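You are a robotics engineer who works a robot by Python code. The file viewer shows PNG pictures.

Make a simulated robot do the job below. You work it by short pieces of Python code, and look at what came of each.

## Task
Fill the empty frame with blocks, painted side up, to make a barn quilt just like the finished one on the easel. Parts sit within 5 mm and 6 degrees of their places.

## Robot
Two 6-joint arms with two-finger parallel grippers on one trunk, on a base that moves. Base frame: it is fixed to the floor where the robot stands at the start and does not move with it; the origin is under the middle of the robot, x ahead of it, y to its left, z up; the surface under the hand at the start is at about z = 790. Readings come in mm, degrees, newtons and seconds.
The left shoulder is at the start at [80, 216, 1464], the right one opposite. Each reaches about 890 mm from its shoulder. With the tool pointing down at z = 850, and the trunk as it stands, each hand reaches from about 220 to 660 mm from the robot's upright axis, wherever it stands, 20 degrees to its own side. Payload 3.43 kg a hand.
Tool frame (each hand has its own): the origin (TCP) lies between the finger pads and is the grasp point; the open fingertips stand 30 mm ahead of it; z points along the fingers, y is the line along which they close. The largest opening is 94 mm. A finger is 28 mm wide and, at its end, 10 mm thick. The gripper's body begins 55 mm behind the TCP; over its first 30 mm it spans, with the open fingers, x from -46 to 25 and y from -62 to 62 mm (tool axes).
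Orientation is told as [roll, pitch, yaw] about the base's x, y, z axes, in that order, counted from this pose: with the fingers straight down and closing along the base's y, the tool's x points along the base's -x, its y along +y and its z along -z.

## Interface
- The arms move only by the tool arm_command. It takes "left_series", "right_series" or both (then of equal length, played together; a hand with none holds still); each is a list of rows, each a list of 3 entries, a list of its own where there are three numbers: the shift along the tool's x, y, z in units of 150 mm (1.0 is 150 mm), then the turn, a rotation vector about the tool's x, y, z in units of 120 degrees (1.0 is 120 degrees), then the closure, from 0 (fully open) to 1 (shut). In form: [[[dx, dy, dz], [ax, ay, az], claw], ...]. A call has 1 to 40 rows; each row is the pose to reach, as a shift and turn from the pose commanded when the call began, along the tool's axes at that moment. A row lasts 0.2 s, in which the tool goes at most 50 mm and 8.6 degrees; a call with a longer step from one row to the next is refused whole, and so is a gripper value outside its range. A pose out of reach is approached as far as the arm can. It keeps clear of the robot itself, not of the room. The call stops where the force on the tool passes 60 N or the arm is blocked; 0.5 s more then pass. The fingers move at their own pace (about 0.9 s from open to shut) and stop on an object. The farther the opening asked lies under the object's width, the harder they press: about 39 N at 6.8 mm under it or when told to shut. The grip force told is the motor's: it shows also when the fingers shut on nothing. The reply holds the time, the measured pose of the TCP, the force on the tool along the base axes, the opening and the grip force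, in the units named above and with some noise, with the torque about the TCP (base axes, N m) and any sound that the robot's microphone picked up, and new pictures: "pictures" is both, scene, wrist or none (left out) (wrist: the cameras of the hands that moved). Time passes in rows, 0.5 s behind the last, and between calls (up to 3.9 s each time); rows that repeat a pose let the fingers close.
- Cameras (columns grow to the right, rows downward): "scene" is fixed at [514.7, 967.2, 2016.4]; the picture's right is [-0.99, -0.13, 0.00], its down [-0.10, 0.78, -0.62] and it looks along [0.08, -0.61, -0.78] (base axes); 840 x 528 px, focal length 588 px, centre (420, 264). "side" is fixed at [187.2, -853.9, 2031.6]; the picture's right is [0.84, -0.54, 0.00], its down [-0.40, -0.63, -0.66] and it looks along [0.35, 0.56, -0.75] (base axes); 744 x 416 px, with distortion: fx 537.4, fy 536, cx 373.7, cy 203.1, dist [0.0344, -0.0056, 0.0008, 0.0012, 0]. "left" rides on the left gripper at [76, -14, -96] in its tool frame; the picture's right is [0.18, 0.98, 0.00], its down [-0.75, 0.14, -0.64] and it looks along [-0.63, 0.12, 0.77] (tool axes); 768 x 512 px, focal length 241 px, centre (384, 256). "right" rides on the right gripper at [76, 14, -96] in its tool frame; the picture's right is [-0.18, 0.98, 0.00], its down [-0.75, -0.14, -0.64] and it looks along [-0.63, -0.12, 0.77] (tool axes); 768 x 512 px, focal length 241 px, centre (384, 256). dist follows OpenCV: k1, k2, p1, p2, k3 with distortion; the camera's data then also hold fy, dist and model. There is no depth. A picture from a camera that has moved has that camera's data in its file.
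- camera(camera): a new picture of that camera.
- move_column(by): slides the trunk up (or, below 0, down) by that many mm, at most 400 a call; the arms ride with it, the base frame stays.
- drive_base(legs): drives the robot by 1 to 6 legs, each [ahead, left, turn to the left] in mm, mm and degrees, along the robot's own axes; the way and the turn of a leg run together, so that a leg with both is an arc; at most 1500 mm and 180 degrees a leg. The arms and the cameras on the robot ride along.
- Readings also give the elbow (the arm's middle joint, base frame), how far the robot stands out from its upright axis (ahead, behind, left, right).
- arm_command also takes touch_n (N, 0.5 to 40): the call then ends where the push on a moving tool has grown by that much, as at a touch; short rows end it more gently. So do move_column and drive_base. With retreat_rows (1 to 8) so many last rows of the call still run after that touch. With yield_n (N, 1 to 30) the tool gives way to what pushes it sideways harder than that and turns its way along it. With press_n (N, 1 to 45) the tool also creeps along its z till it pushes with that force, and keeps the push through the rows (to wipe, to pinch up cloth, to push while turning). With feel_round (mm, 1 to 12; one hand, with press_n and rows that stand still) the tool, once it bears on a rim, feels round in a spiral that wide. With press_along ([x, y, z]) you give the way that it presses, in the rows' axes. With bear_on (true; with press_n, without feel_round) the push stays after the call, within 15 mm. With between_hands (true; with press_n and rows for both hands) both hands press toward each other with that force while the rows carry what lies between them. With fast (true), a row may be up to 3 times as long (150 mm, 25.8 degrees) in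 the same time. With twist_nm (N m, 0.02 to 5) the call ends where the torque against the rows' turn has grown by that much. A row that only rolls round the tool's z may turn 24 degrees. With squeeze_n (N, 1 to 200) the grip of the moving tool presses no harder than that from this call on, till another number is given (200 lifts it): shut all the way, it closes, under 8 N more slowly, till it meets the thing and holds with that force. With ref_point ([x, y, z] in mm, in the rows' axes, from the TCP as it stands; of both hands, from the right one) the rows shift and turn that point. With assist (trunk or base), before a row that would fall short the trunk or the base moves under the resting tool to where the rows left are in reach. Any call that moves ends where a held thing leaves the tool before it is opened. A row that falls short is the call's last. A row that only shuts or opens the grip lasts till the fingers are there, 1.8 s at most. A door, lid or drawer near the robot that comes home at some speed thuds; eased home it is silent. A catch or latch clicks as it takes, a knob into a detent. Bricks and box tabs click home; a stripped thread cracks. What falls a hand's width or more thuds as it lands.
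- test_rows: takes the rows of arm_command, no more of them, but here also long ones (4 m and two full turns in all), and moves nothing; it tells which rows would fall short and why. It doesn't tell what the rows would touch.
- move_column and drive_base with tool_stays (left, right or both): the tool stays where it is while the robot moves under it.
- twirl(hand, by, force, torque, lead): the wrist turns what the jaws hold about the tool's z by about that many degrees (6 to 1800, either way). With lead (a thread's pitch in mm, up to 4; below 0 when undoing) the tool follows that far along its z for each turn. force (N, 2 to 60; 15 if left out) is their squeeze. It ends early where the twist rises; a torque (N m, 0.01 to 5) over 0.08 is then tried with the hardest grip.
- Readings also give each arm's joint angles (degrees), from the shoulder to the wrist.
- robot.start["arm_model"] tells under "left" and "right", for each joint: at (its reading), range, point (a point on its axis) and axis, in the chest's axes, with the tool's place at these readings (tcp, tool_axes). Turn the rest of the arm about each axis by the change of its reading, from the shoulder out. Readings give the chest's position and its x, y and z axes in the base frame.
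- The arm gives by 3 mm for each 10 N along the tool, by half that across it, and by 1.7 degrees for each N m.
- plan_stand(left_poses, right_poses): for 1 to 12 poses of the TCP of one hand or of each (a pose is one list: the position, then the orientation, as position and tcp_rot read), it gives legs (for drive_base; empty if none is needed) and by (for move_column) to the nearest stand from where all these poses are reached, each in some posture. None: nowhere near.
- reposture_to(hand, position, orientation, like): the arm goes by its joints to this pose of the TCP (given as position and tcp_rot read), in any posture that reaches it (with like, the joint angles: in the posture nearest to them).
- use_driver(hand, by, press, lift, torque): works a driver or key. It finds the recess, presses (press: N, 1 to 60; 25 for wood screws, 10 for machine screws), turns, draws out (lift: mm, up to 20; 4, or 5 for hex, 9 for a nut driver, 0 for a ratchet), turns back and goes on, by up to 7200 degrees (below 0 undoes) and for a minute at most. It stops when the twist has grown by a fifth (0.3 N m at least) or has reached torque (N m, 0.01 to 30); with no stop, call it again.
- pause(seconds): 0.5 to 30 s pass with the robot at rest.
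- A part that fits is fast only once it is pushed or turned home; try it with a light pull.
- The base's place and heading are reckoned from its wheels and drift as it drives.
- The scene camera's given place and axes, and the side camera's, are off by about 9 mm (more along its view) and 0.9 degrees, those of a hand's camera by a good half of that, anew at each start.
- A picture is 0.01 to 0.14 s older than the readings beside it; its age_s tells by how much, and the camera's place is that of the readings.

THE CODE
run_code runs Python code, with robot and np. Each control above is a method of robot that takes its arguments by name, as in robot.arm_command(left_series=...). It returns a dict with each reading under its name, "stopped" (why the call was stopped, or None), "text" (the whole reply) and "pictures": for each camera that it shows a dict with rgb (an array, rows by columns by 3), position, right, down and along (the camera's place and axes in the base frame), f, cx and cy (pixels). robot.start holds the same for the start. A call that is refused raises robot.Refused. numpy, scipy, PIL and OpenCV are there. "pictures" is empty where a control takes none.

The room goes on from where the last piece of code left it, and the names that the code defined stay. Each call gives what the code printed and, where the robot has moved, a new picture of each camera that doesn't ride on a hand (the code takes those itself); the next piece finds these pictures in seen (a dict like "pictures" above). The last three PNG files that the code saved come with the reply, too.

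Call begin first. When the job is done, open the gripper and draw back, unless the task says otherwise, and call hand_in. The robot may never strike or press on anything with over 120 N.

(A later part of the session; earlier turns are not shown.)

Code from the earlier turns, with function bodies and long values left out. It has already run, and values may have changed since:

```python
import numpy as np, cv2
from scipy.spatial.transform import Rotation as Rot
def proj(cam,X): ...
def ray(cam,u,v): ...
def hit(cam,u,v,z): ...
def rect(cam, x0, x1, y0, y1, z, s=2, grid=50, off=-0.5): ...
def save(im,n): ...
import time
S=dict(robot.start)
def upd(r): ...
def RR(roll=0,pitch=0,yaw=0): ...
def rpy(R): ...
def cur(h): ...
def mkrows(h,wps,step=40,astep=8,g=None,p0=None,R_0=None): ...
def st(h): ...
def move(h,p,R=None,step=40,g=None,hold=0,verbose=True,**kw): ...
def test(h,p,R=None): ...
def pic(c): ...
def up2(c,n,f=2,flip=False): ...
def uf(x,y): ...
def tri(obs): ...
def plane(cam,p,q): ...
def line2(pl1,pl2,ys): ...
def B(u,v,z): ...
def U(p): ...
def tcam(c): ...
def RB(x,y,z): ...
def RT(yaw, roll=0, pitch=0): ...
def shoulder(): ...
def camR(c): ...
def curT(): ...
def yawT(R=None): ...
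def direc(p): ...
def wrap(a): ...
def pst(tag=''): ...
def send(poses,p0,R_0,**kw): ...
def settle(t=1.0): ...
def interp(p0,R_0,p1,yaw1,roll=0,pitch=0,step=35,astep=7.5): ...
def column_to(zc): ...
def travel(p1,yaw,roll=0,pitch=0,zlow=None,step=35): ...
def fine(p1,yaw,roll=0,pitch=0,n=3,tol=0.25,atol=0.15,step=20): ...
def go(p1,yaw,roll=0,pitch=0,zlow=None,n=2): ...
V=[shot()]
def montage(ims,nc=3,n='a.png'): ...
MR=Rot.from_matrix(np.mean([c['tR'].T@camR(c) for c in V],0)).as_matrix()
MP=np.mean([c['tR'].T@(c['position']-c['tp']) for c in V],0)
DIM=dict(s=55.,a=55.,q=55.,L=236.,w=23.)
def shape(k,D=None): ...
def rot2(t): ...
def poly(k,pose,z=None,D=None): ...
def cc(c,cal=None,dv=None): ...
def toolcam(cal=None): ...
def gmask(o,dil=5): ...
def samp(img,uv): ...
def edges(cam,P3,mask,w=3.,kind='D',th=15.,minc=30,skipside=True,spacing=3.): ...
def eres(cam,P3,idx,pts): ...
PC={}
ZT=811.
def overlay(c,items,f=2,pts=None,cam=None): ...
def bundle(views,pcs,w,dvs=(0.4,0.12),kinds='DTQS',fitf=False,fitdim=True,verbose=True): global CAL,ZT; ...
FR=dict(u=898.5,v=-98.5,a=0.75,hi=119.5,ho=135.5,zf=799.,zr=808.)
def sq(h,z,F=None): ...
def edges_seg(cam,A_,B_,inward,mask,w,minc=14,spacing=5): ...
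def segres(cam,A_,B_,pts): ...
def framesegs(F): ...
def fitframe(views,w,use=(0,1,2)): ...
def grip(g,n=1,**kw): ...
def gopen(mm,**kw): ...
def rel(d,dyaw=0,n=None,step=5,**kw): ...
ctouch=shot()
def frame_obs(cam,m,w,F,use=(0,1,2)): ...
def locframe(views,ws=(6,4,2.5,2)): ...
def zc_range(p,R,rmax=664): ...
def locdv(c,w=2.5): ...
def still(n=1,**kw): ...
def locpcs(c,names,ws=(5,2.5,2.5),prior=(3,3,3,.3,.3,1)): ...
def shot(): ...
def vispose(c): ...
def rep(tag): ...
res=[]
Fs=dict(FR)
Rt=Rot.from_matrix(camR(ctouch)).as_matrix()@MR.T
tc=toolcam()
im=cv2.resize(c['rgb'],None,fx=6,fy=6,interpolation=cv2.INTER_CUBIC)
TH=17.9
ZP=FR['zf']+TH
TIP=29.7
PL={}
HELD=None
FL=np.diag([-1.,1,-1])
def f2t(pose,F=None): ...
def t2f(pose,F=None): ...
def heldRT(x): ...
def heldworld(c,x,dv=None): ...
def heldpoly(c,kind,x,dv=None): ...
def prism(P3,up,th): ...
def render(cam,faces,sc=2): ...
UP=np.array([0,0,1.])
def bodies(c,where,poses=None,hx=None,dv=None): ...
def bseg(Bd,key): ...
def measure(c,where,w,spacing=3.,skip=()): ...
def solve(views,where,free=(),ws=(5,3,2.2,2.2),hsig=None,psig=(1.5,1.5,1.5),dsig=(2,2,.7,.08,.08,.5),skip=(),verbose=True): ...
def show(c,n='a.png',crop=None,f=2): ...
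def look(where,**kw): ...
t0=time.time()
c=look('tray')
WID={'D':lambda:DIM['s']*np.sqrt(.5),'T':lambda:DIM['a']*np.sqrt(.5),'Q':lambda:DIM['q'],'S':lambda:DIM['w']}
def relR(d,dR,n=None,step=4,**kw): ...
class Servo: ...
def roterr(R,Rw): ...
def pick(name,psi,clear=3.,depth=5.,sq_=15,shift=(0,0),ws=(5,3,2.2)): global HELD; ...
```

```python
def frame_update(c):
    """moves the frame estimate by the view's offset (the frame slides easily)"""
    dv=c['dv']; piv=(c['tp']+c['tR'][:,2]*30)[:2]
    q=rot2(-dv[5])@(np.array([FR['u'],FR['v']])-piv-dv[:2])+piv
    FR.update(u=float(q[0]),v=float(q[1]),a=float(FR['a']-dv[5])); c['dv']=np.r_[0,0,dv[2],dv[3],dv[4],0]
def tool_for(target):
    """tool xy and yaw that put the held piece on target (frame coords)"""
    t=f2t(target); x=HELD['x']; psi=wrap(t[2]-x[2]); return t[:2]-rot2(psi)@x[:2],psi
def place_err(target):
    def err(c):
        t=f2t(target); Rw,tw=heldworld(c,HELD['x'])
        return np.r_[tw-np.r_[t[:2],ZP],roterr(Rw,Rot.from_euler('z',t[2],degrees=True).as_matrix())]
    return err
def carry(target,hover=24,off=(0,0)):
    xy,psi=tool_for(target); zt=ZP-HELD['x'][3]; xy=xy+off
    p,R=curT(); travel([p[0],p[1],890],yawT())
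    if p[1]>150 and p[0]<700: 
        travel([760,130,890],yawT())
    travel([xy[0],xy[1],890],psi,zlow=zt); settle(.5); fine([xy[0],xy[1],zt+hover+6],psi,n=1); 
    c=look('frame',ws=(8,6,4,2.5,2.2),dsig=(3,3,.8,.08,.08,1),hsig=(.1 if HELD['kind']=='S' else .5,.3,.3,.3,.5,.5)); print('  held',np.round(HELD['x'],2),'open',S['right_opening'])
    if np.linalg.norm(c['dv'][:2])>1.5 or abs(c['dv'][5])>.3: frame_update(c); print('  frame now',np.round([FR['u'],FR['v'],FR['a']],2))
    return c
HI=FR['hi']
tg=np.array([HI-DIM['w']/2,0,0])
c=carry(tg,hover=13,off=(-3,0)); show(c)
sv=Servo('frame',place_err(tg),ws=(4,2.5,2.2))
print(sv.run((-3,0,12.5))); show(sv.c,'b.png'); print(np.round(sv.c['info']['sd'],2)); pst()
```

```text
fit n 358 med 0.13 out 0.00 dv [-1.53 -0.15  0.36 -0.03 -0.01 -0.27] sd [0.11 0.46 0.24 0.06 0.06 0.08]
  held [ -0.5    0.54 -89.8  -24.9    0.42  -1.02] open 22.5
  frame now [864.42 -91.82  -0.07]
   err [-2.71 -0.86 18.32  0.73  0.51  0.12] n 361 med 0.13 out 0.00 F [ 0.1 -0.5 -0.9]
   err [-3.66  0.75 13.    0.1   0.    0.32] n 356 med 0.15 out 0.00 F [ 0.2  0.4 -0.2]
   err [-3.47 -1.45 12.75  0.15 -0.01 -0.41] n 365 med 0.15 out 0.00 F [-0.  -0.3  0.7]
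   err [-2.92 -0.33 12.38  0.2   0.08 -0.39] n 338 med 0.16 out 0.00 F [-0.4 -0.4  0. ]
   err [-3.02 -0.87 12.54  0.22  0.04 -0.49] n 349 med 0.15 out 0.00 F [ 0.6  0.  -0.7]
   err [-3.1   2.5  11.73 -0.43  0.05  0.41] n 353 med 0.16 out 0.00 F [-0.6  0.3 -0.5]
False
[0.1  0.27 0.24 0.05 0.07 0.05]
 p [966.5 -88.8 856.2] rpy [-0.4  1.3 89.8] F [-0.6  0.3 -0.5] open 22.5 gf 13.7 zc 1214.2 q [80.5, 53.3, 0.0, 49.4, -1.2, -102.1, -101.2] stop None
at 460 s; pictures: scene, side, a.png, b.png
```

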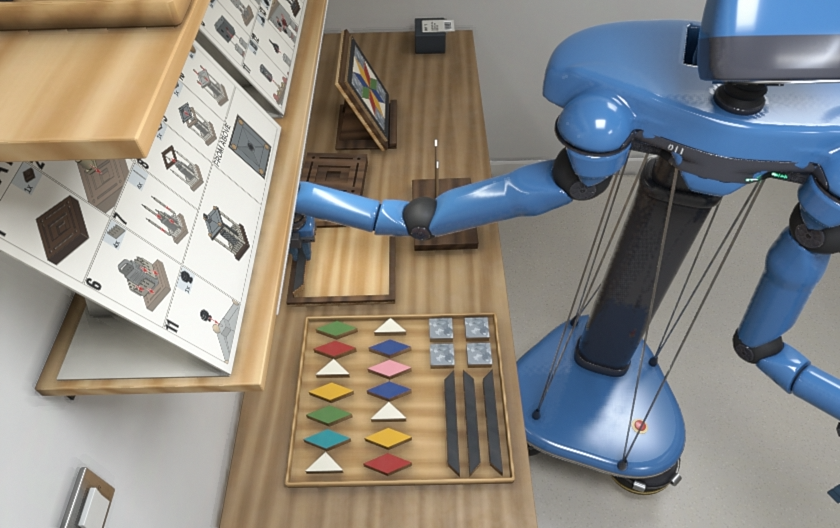

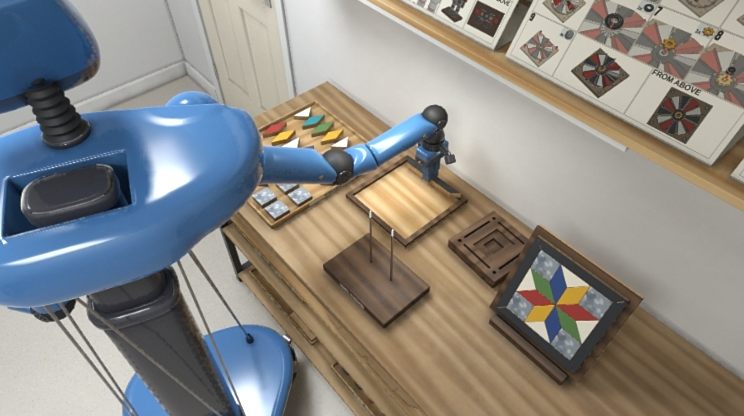

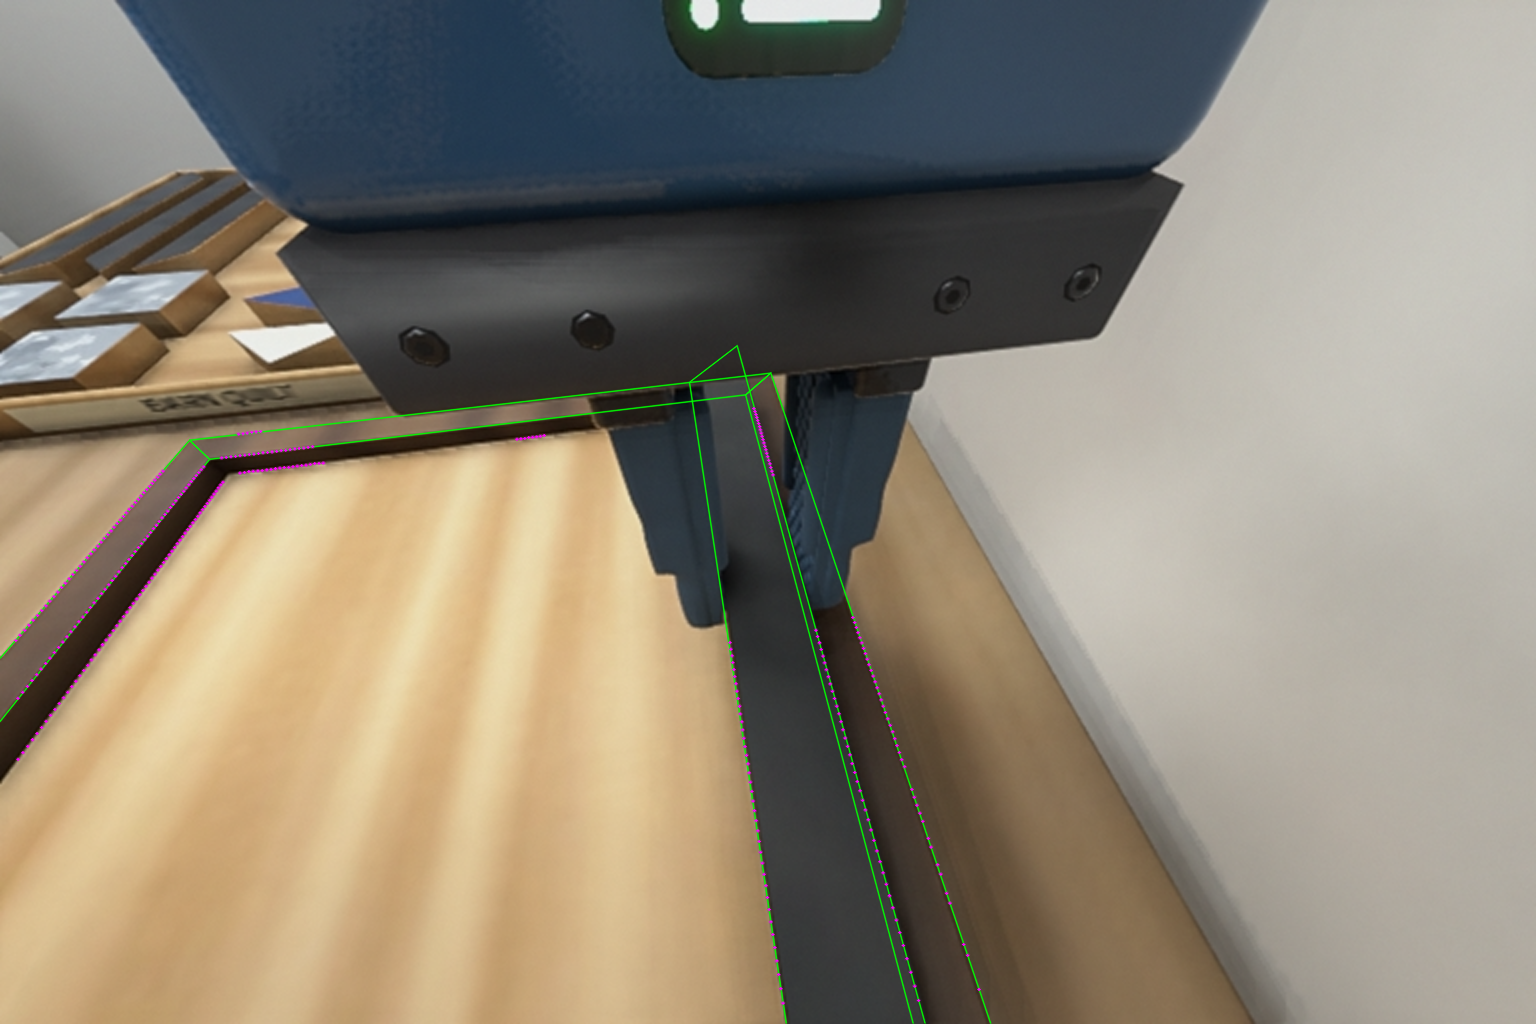

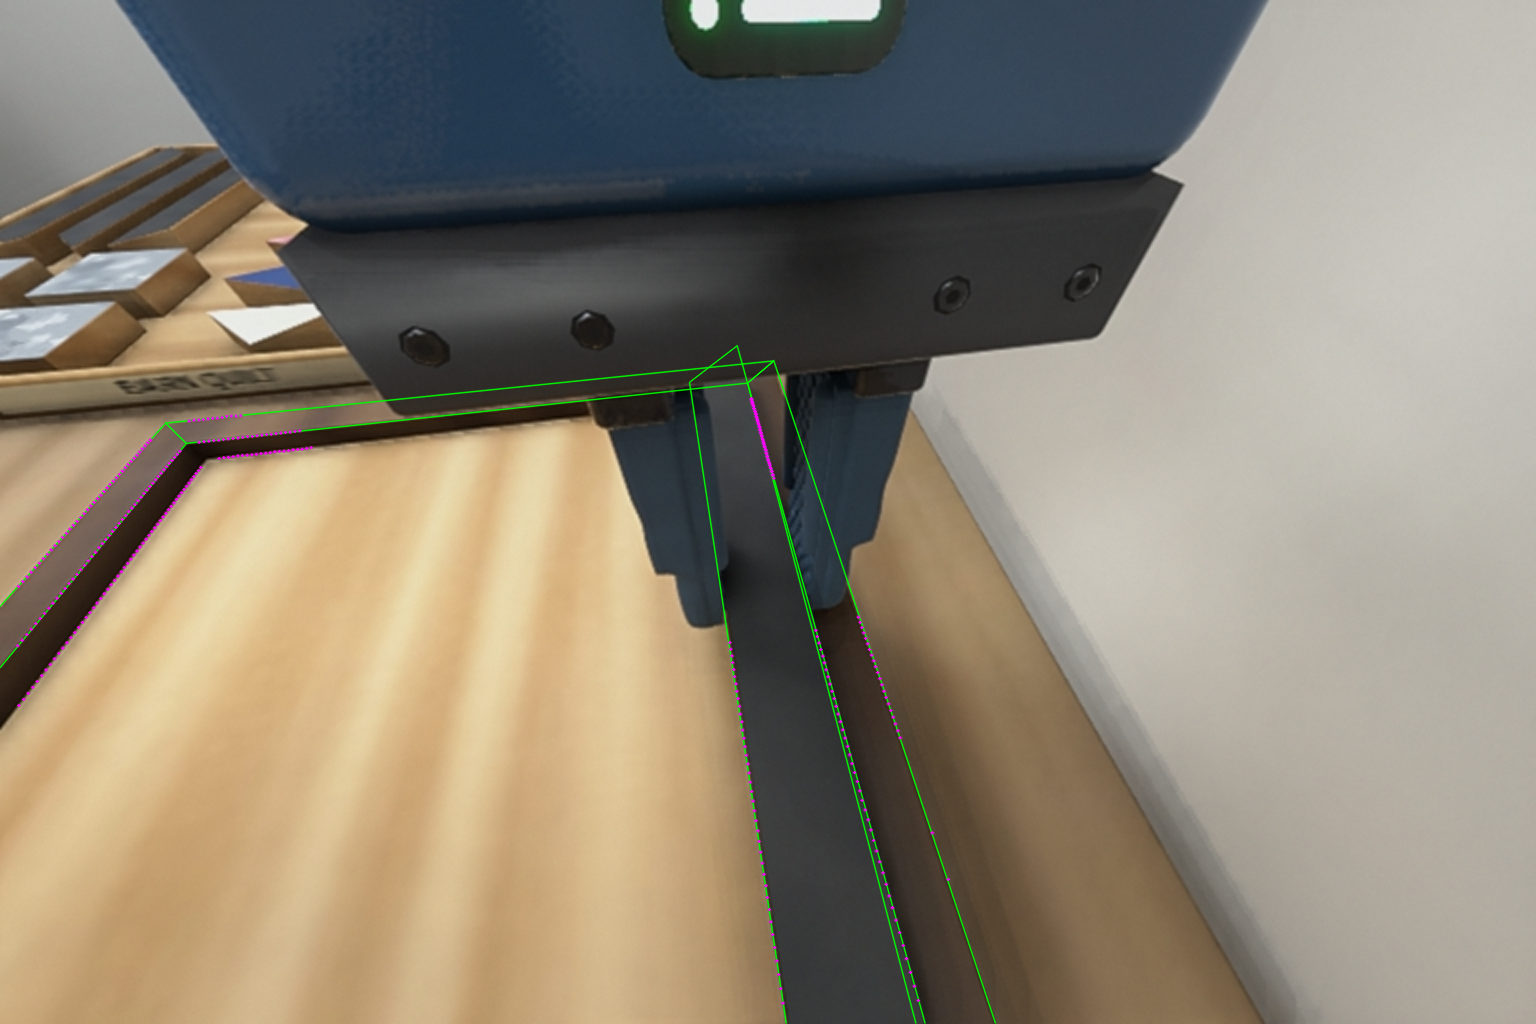

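```python
def gmask(o,dil=5):
    m=np.zeros((512,768),np.uint8); tc=toolcam()
    body=np.array([uf(*p) for p in [(115,0),(278,250),(395,417),(535,404),(935,357),(1103,338),(1186,183),(1270,0)]])
    cv2.fillPoly(m,[np.int32(body)],1)
    for sg in(1,-1):
        for (z0,z1,t0,t1,xx) in[(10,29.7,11,10.5,13.8),(-45,14,21,16,15),(-58,-40,23,23,17)]:
            pts=np.array([[x,sg*(o/2+y),z] for x in(-xx,xx) for z,t in((z0,t0),(z1,t1)) for y in(0.3,t)])
            cv2.fillConvexPoly(m,cv2.convexHull(np.int32(np.round(proj(tc,pts)-.5))),1)
    return cv2.dilate(m,np.ones((2*dil-1,2*dil-1),np.uint8))>0
def mo(c):
    im=c['rgb'].copy(); m=gmask(c['open'],3); im[...,0][m]=160; return im[::-1,::-1]
montage([mo(sv.c),mo(V[6])],2,'b.png')
HELD['x']=np.array([-.5,.25,-90.,-24.3,0,0])
class Servo:
    def __init__(s,where,err,**kw): s.where=where;s.err=err;s.cmd=np.zeros(6);s.b=[];s.kw=kw
    def meas(s):
        s.c=look(s.where,verbose=False,**s.kw); s.e=s.err(s.c); s.b.append(s.e-s.cmd); i=s.c['info']
        print('   err',np.round(s.e,2),'n',i['n'],'med %.2f out %.2f'%(i['med'],i['out']),'F',np.round(U(S['right_force']),1)); 
        assert i['n']>40 and i['med']<.45,'poor fit'
        return s.e
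    def to(s,off=(0,0,0),turn=False,atol=.3,**kw):
        want=np.r_[off,np.zeros(6-len(off))]-np.mean(s.b[-4:],0); d=want-s.cmd
        e=s.e-np.r_[off,np.zeros(6-len(off))]
        d[3:]=np.where(np.abs(e[3:])>[.65,.65,atol],-e[3:]*np.where(np.abs(e[3:])>1,1,.7),0) if turn else 0
        s.cmd=s.cmd+d
        r=relR(d[:3],d[3:],**kw); settle(.5); return r
    def run(s,off,tol=.4,atol=.35,n=5,ztol=.9):
        o=np.r_[off,np.zeros(6-len(off))]
        if not s.b: s.meas()
        for i in range(n):
            e=s.e-o
            if np.linalg.norm(e[:2])<tol and abs(e[5])<atol and abs(e[2])<ztol and np.abs(e[3:5]).max()<.65: return True
            big=np.linalg.norm(e[:3])>8 or np.abs(e[3:]).max()>1
            s.to(off,turn=i<n-2,atol=atol)
            if big: s.b=[]
            s.meas()
        return False
sv=Servo('frame',place_err(tg),ws=(4,2.5,2.2))
print(sv.run((-3,0,12),n=6)); show(sv.c,'a.png'); print(np.round(sv.c['info']['sd'],2)); pst()
```

```text
err [-2.65  0.99 12.59 -1.36 -0.37 -0.06] n 416 med 0.12 out 0.16 F [-0.6  0.3 -0.5]
   err [-3.41  0.04 12.47  0.24 -0.41 -0.12] n 410 med 0.12 out 0.15 F [0.4 0.1 0. ]
   err [-3.23  0.14 12.03  0.22 -0.41 -0.12] n 407 med 0.11 out 0.15 F [-0.5  0.7  0. ]
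True
[0.1  0.34 0.22 0.05 0.06 0.06]
 p [966.4 -91.7 855.3] rpy [-0.4 -0.1 89.9] F [-0.5  0.7  0. ] open 22.5 gf 13.3 zc 1214.2 q [81.1, 53.4, 0.0, 49.1, 0.3, -102.2, -101.4] stop None
at 462 s; pictures: scene, side, b.png, a.png
```

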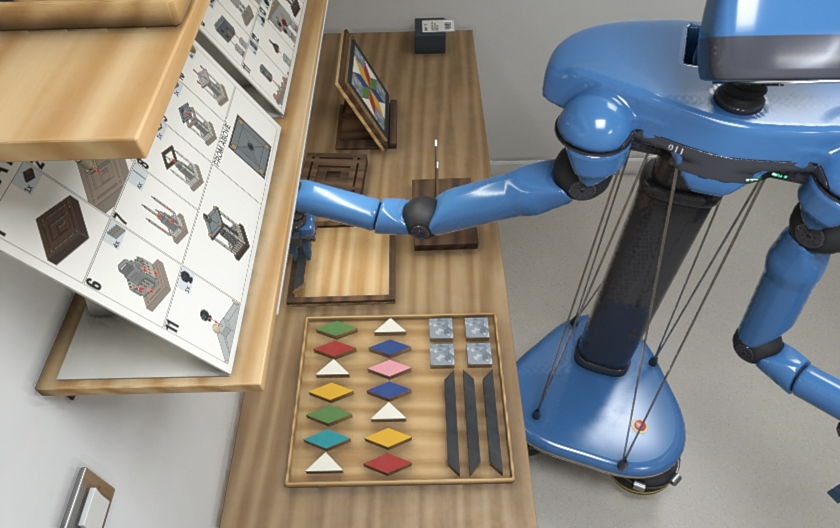

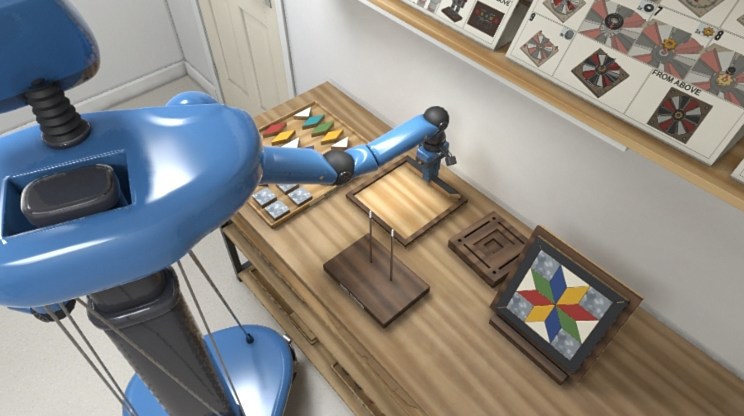

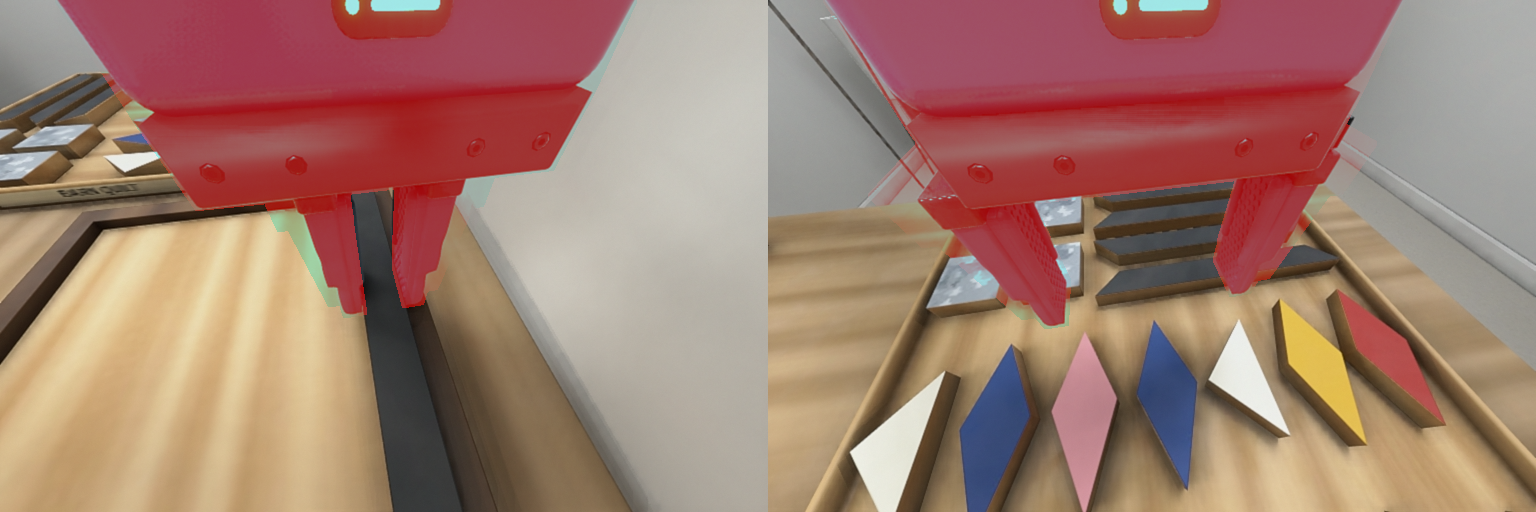

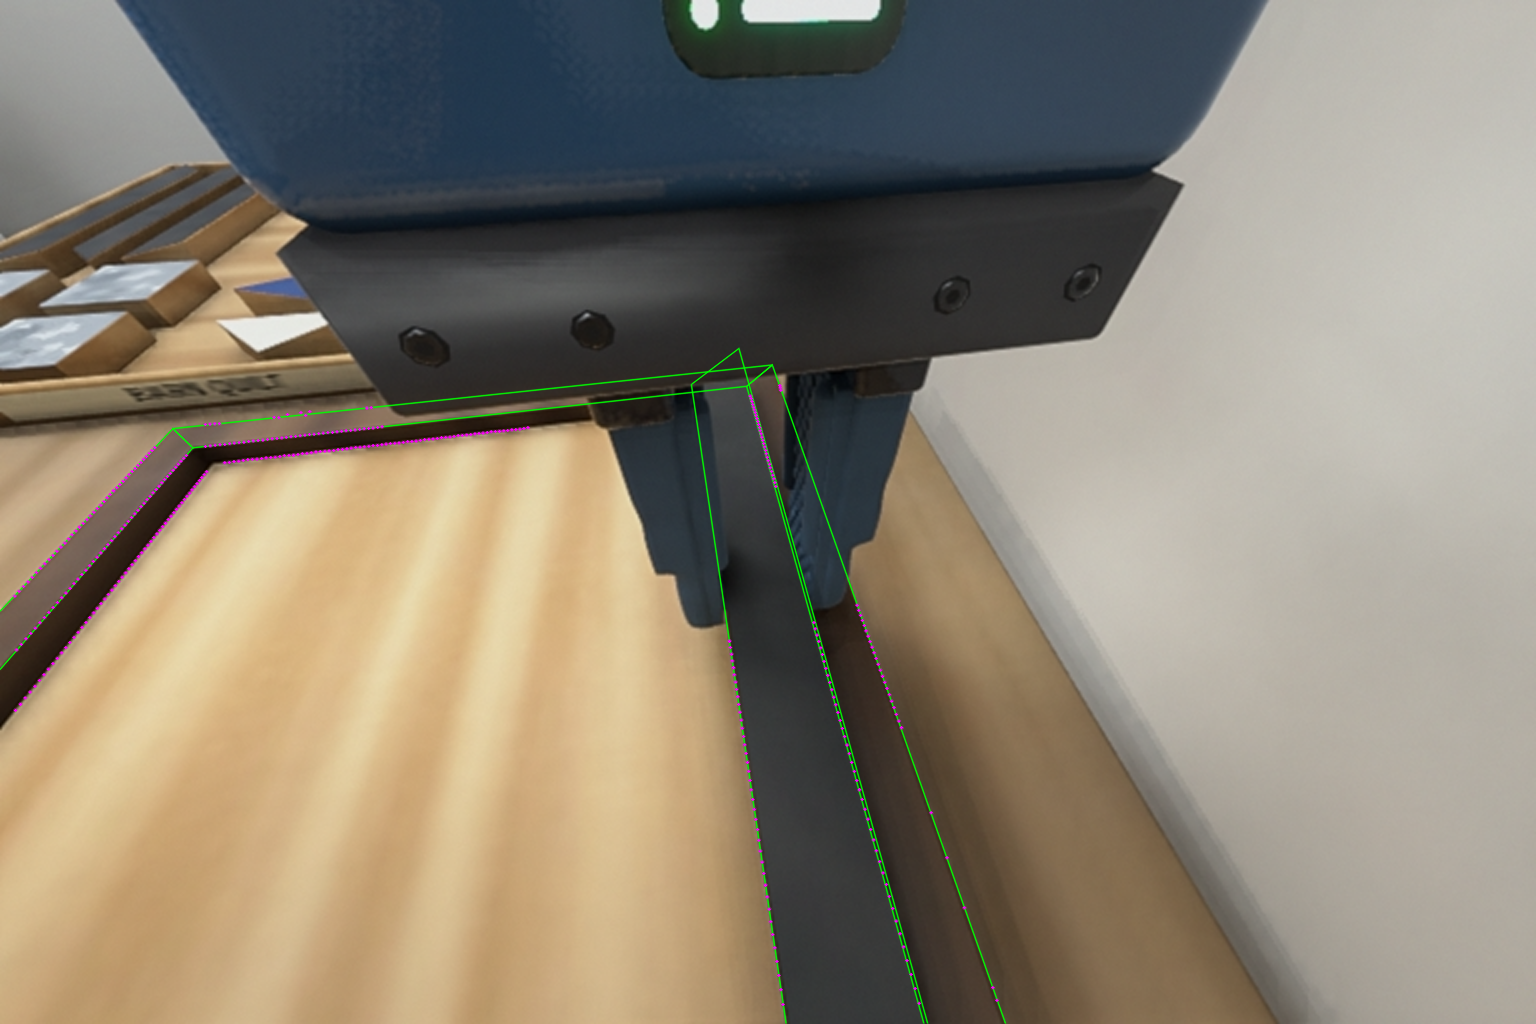

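```python
r=sv.to((-3,0,1.2),touch_n=2.5,step=1.5); print(r['stopped']); sv.meas(); pst()
import copy
c=sv.c; h0=HELD['x'].copy(); solve([c],'frame',hsig=(.1,.5,.5,1,1,2)); print(np.round(HELD['x'],2),np.round(place_err(tg)(c),2)); show(c); HELD['x']=h0
save(cv2.resize(pic('side')['rgb'][130:260,340:500],None,fx=7,fy=7,interpolation=cv2.INTER_CUBIC),'b.png')
```

```text
None
   err [-1.98 -1.27  1.5   0.24 -0.33 -0.37] n 381 med 0.17 out 0.10 F [-0.2  0.3  0.3]
 p [967.3 -91.7 845.4] rpy [-0.4 -0.1 89.9] F [-0.2  0.3  0.3] open 22.5 gf 14.5 zc 1214.2 q [81.1, 53.4, 0.0, 47.3, 0.3, -100.3, -101.4] stop None
  fit n 451 med 0.10 out 0.03 dv [ 2.   -0.59  0.54 -0.    0.07  0.06] sd [0.07 0.25 0.23 0.06 0.06 0.04]
[ -0.5    0.39 -89.9  -26.24   0.43  -0.17] [-1.62 -0.1  -0.53  0.36  0.14  0.06]
at 464 s; pictures: scene, side, a.png, b.png
```

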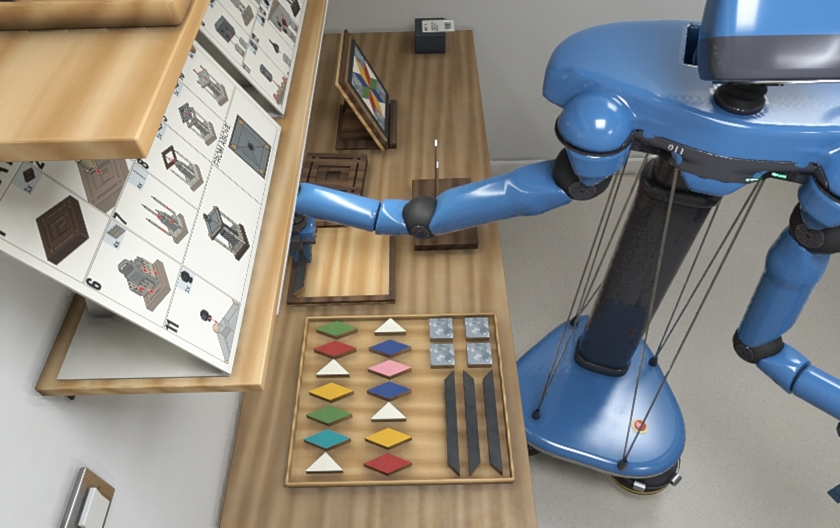

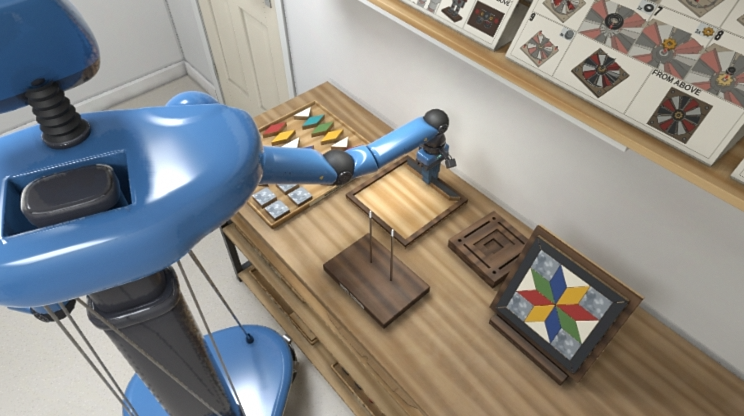

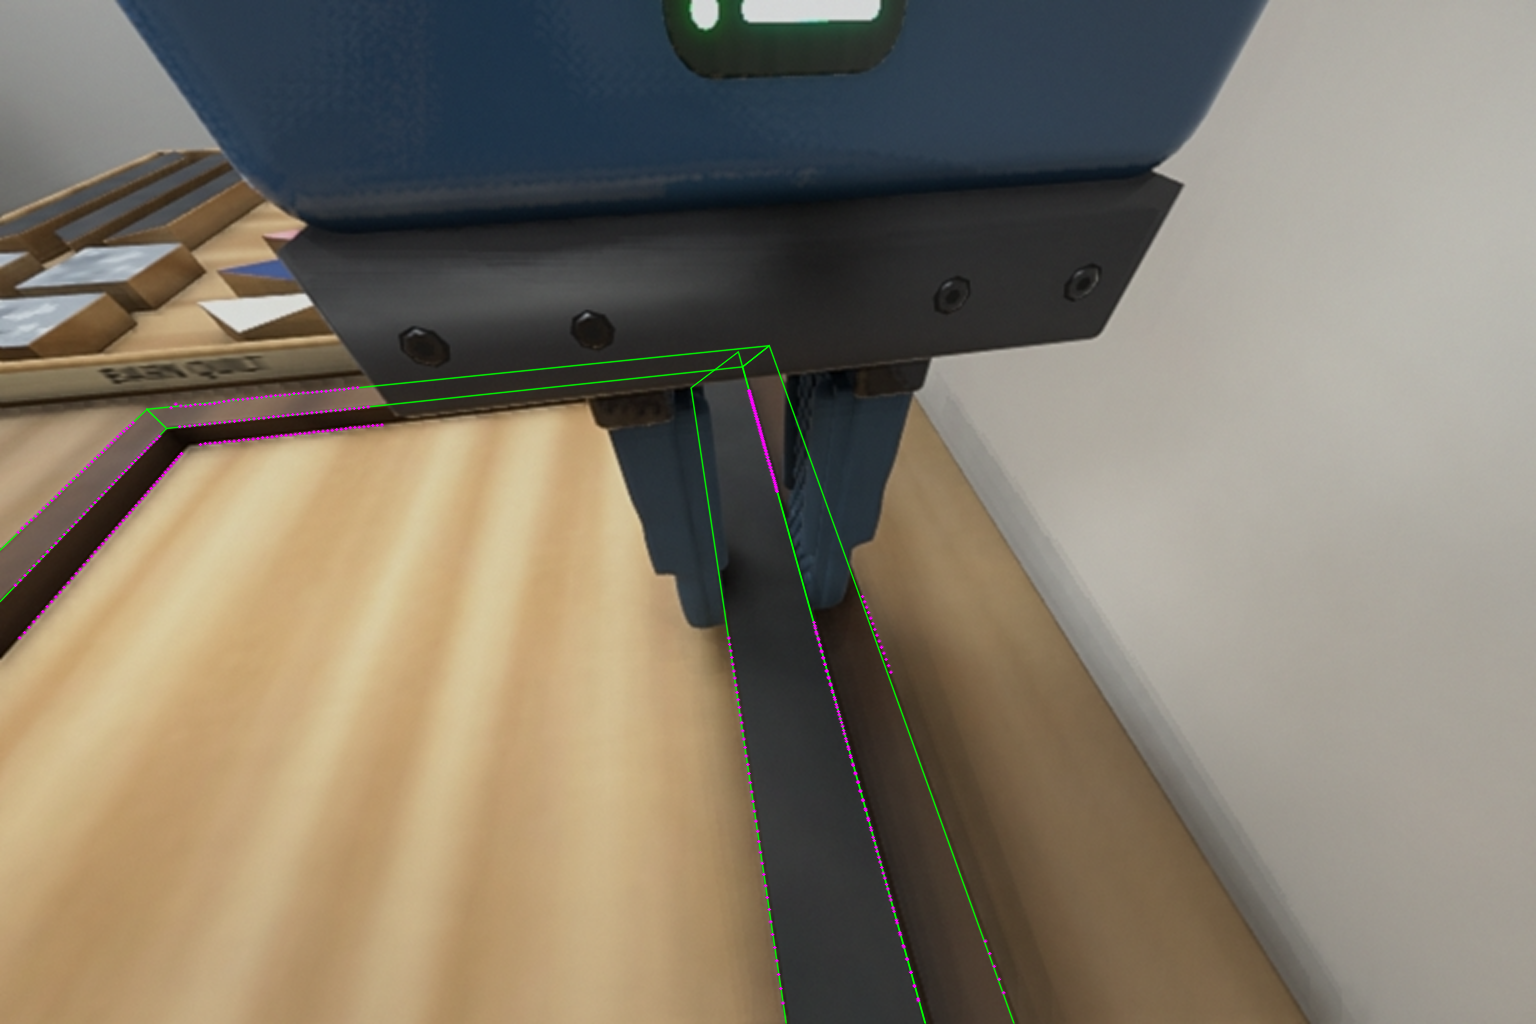

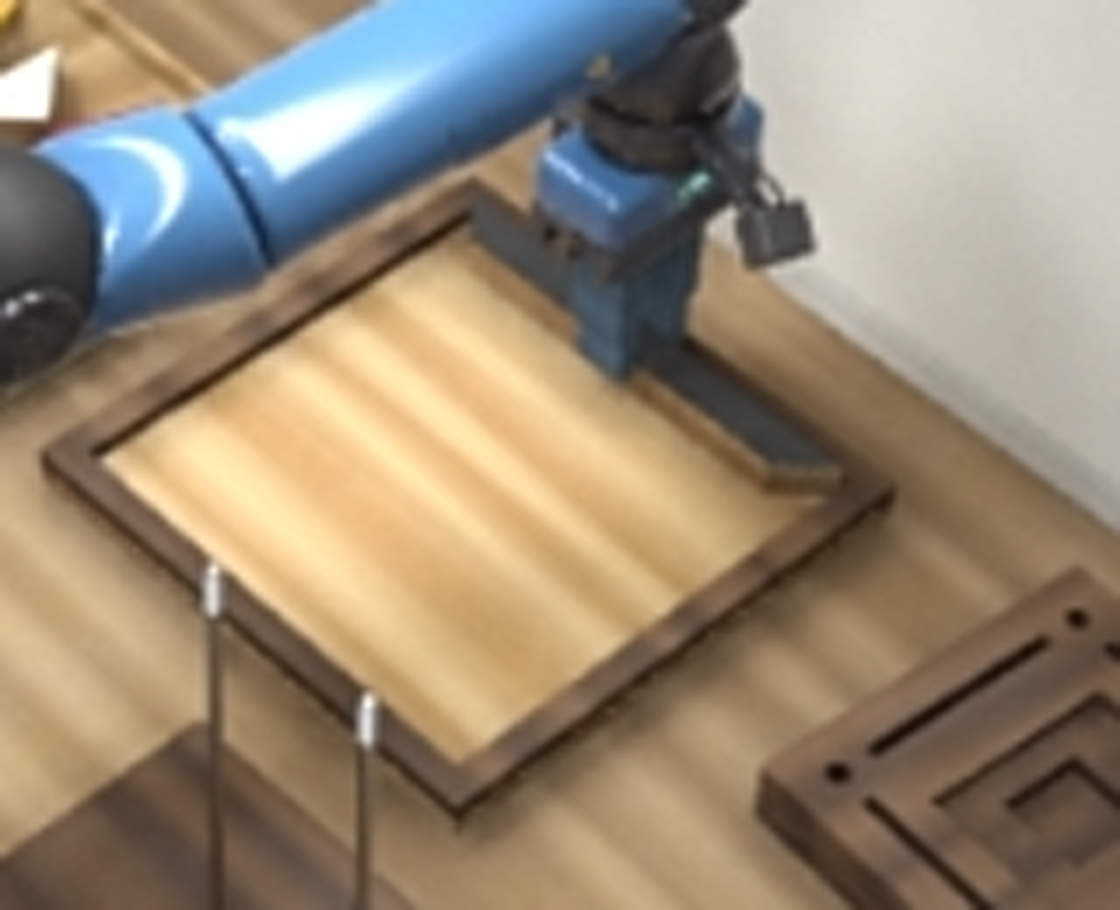

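```python
def force(t=.7):
    settle(t); return U(S['right_force'])
def release(target,extra=6,lift=22):
    global HELD
    k=HELD['kind']; n=HELD['name']
    gopen(WID[k]()+extra); settle(.5); PL[n]=[k,np.array(target,float)]; HELD=None
    relR([0,0,lift],[0,0,0],step=5); settle(.5)
def survey(poses,free,where='frame',op=None,psig=(1.5,1.5,1.5),ws=(5,3,2.2,2.2)):
    vs=[]
    for (x,y,z,yaw) in poses:
        t=f2t([x,y,yaw]) if where=='frame' else (x,y,yaw)
        travel([t[0],t[1],z],t[2]); settle(1); c=shot(); c['held']=None; vs.append(c)
    info=solve(vs,where,free=free,psig=psig,ws=ws)
    for n in free: print('  ',n,np.round((PL if where=='frame' else PC)[n][1],2),'sd',np.round(info['sdp'][n],2))
    return vs
F0=force(); r=relR([4.5,0,0],[0,0,0],step=.5,touch_n=2); print(r['stopped'],np.round(force()-F0,1)); pst()
release(tg)
vs=survey([(70,0,900,0),(80,60,885,20),(80,-60,885,-20)],['S1'])
montage([show(c,None,f=1) for c in vs],2,'a.png'); print(HI-DIM['w']/2,[np.round(c['dv'],2) for c in vs])
```

```text
stopped in row 9 (right hand): the force on the tool changed by as much as was asked; the commanded pose now lies on the row's line, as far along as the tool got [ 0.6 -0.3  0.6]
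 p [971.3 -90.5 844.5] rpy [-0.4 -0.2 90. ] F [ 0.2 -0.5  0. ] open 22.5 gf 14.4 zc 1214.2 q [81.0, 54.1, 0.0, 45.7, 0.3, -99.5, -101.4] stop None
  fit n 1871 med 0.09 out 0.04 dv [ 0.93 -0.32  0.29  0.03 -0.05  0.03] sd [0.12 0.12 0.12 0.05 0.06 0.04]
   S1 [106.57   0.44  -0.04] sd [0.06 0.1  0.04]
106.54853429082176 [array([ 0.06,  0.59,  1.79,  0.1 , -0.05,  0.09]), array([ 0.26,  0.66,  0.06,  0.1 , -0.03,  0.11]), array([ 0.93, -0.32,  0.29,  0.03, -0.05,  0.03])]
at 485 s; pictures: scene, side, a.png
```

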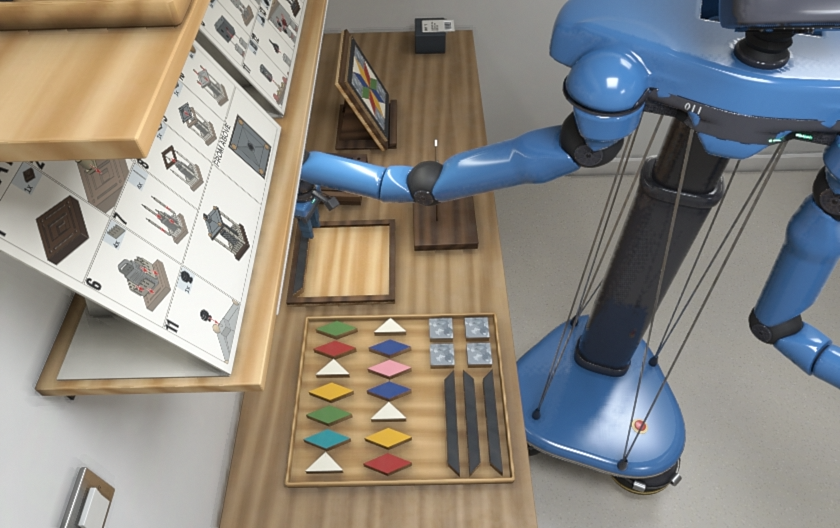

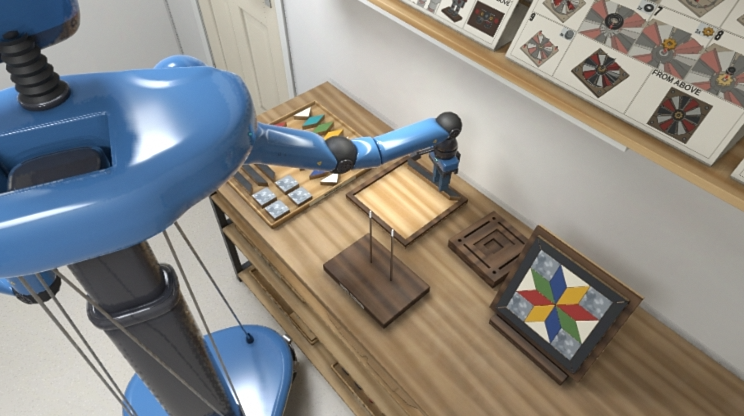

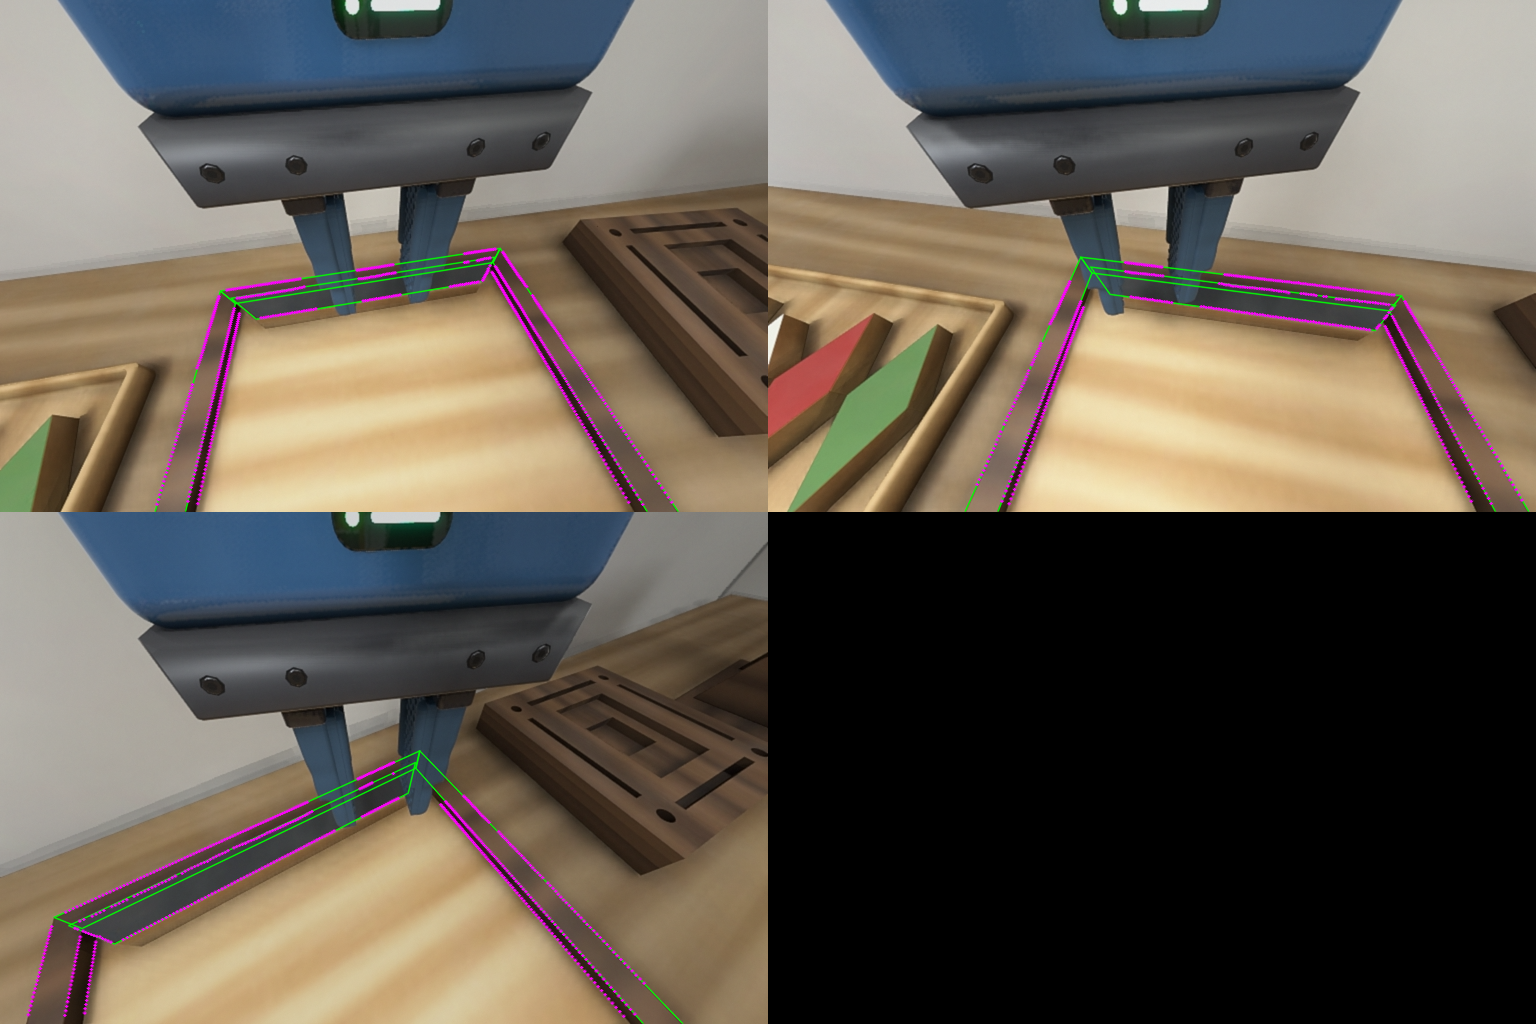

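```python
def to_tray():
    p,R=curT(); travel([p[0],p[1],890],yawT())
def carry(target,hover=24,off=(0,0)):
    xy,psi=tool_for(target); zt=ZP-HELD['x'][3]; xy=xy+off
    p,R=curT(); travel([p[0],p[1],890],yawT())
    if p[1]>150 and p[0]<700: travel([770,130,890],yawT())
    travel([xy[0],xy[1],890],psi,zlow=zt); settle(.5); fine([xy[0],xy[1],zt+hover+6],psi,n=1); 
    h0=HELD['x'].copy()
    c=look('frame',ws=(8,6,4,2.5,2.2),dsig=(3,3,.8,.08,.08,1),hsig=(.1 if HELD['kind']=='S' else .5,.3,.3,.3,.5,.5)); d=HELD['x']-h0; print('  held change',np.round(d,2),'open',S['right_opening'])
    if np.abs(d).max()<1.2: HELD['x']=h0
    if np.linalg.norm(c['dv'][:2])>2.2 or abs(c['dv'][5])>.4: frame_update(c); print('  frame now',np.round([FR['u'],FR['v'],FR['a']],2))
    return c
travel([800,100,890],-20)
if pick('S2',-90.7,clear=3.5):
    tg=np.array([-(HI-DIM['w']/2),0,180])
    c=carry(tg,hover=13,off=(3,0))
    sv=Servo('frame',place_err(tg),ws=(5,3,2.2,2.2))
    print(sv.run((3,0,12),n=6)); show(sv.c,'b.png'); print(np.round(sv.c['info']['sd'],2)); pst()
```

```text
fit n 808 med 0.19 out 0.05 dv [-0.68  0.7   1.36  0.07 -0.02 -0.14] sd [0.04 0.04 0.05 0.03 0.03 0.02]
  piece [609.33 358.12 179.44]
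   err [-1.38  1.13 14.16  0.15  0.3  -0.09] n 808 med 0.20 out 0.05 F [-0.3  0.2 -0.8]
   err [ 0.73 -0.07  8.25  0.19  0.25 -0.1 ] n 834 med 0.22 out 0.09 F [-0.   0.5  0. ]
   err [-0.21  0.11  7.71  0.18  0.26 -0.06] n 838 med 0.19 out 0.08 F [ 0.1 -0.2  0.3]
   err [-0.16  0.71  0.05  0.18  0.24 -0.15] n 785 med 0.26 out 0.08 F [0.3 0.4 0.1]
  grip: open 22.6 force 12.5 in hand [  0.78   0.27 -24.75] -89.71
  fit n 820 med 0.15 out 0.00 dv [-0.63  0.02  0.93 -0.07  0.11 -0.07] sd [0.05 0.04 0.06 0.03 0.03 0.01]
  held [  0.78   0.26 -89.95 -24.82   0.04  -0.16] [0.25 0.07 0.06 0.26 0.49 0.3 ] open 22.6
  fit n 495 med 0.17 out 0.08 dv [-0.33  0.62  0.69  0.07 -0.06  0.14] sd [0.08 0.29 0.17 0.05 0.05 0.05]
  held change [-0.   -0.15 -0.28  0.06 -0.04 -0.77] open 22.6
   err [ 5.55  0.19 18.06 -0.32 -0.17  0.19] n 524 med 0.20 out 0.21 F [0.9 0.2 0. ]
   err [ 4.03 -2.   12.44 -0.23 -0.24  0.3 ] n 445 med 0.22 out 0.13 F [-0.  -0.1 -0.1]
   err [ 2.99 -0.48 13.26 -0.33 -0.19  0.01] n 356 med 0.08 out 0.08 F [ 0.2 -0.1  0.2]
   err [ 3.08 -0.4  12.85 -0.34 -0.23  0.02] n 352 med 0.09 out 0.08 F [ 0.5 -0.6 -0.4]
   err [ 3.26 -0.23 12.47 -0.34 -0.11 -0.02] n 330 med 0.07 out 0.08 F [-0.5  0.2  0.8]
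True
[0.09 0.36 0.2  0.06 0.06 0.07]
 p [760.8 -91.9 856.4] rpy [  0.2  -0.2 -90.1] F [-0.5  0.2  0.8] open 22.6 gf 13.0 zc 1423.6 q [86.4, 12.2, 0.0, 81.8, -0.2, -93.8, 73.2] stop None
at 517 s; pictures: scene, side, a.png, b.png
```

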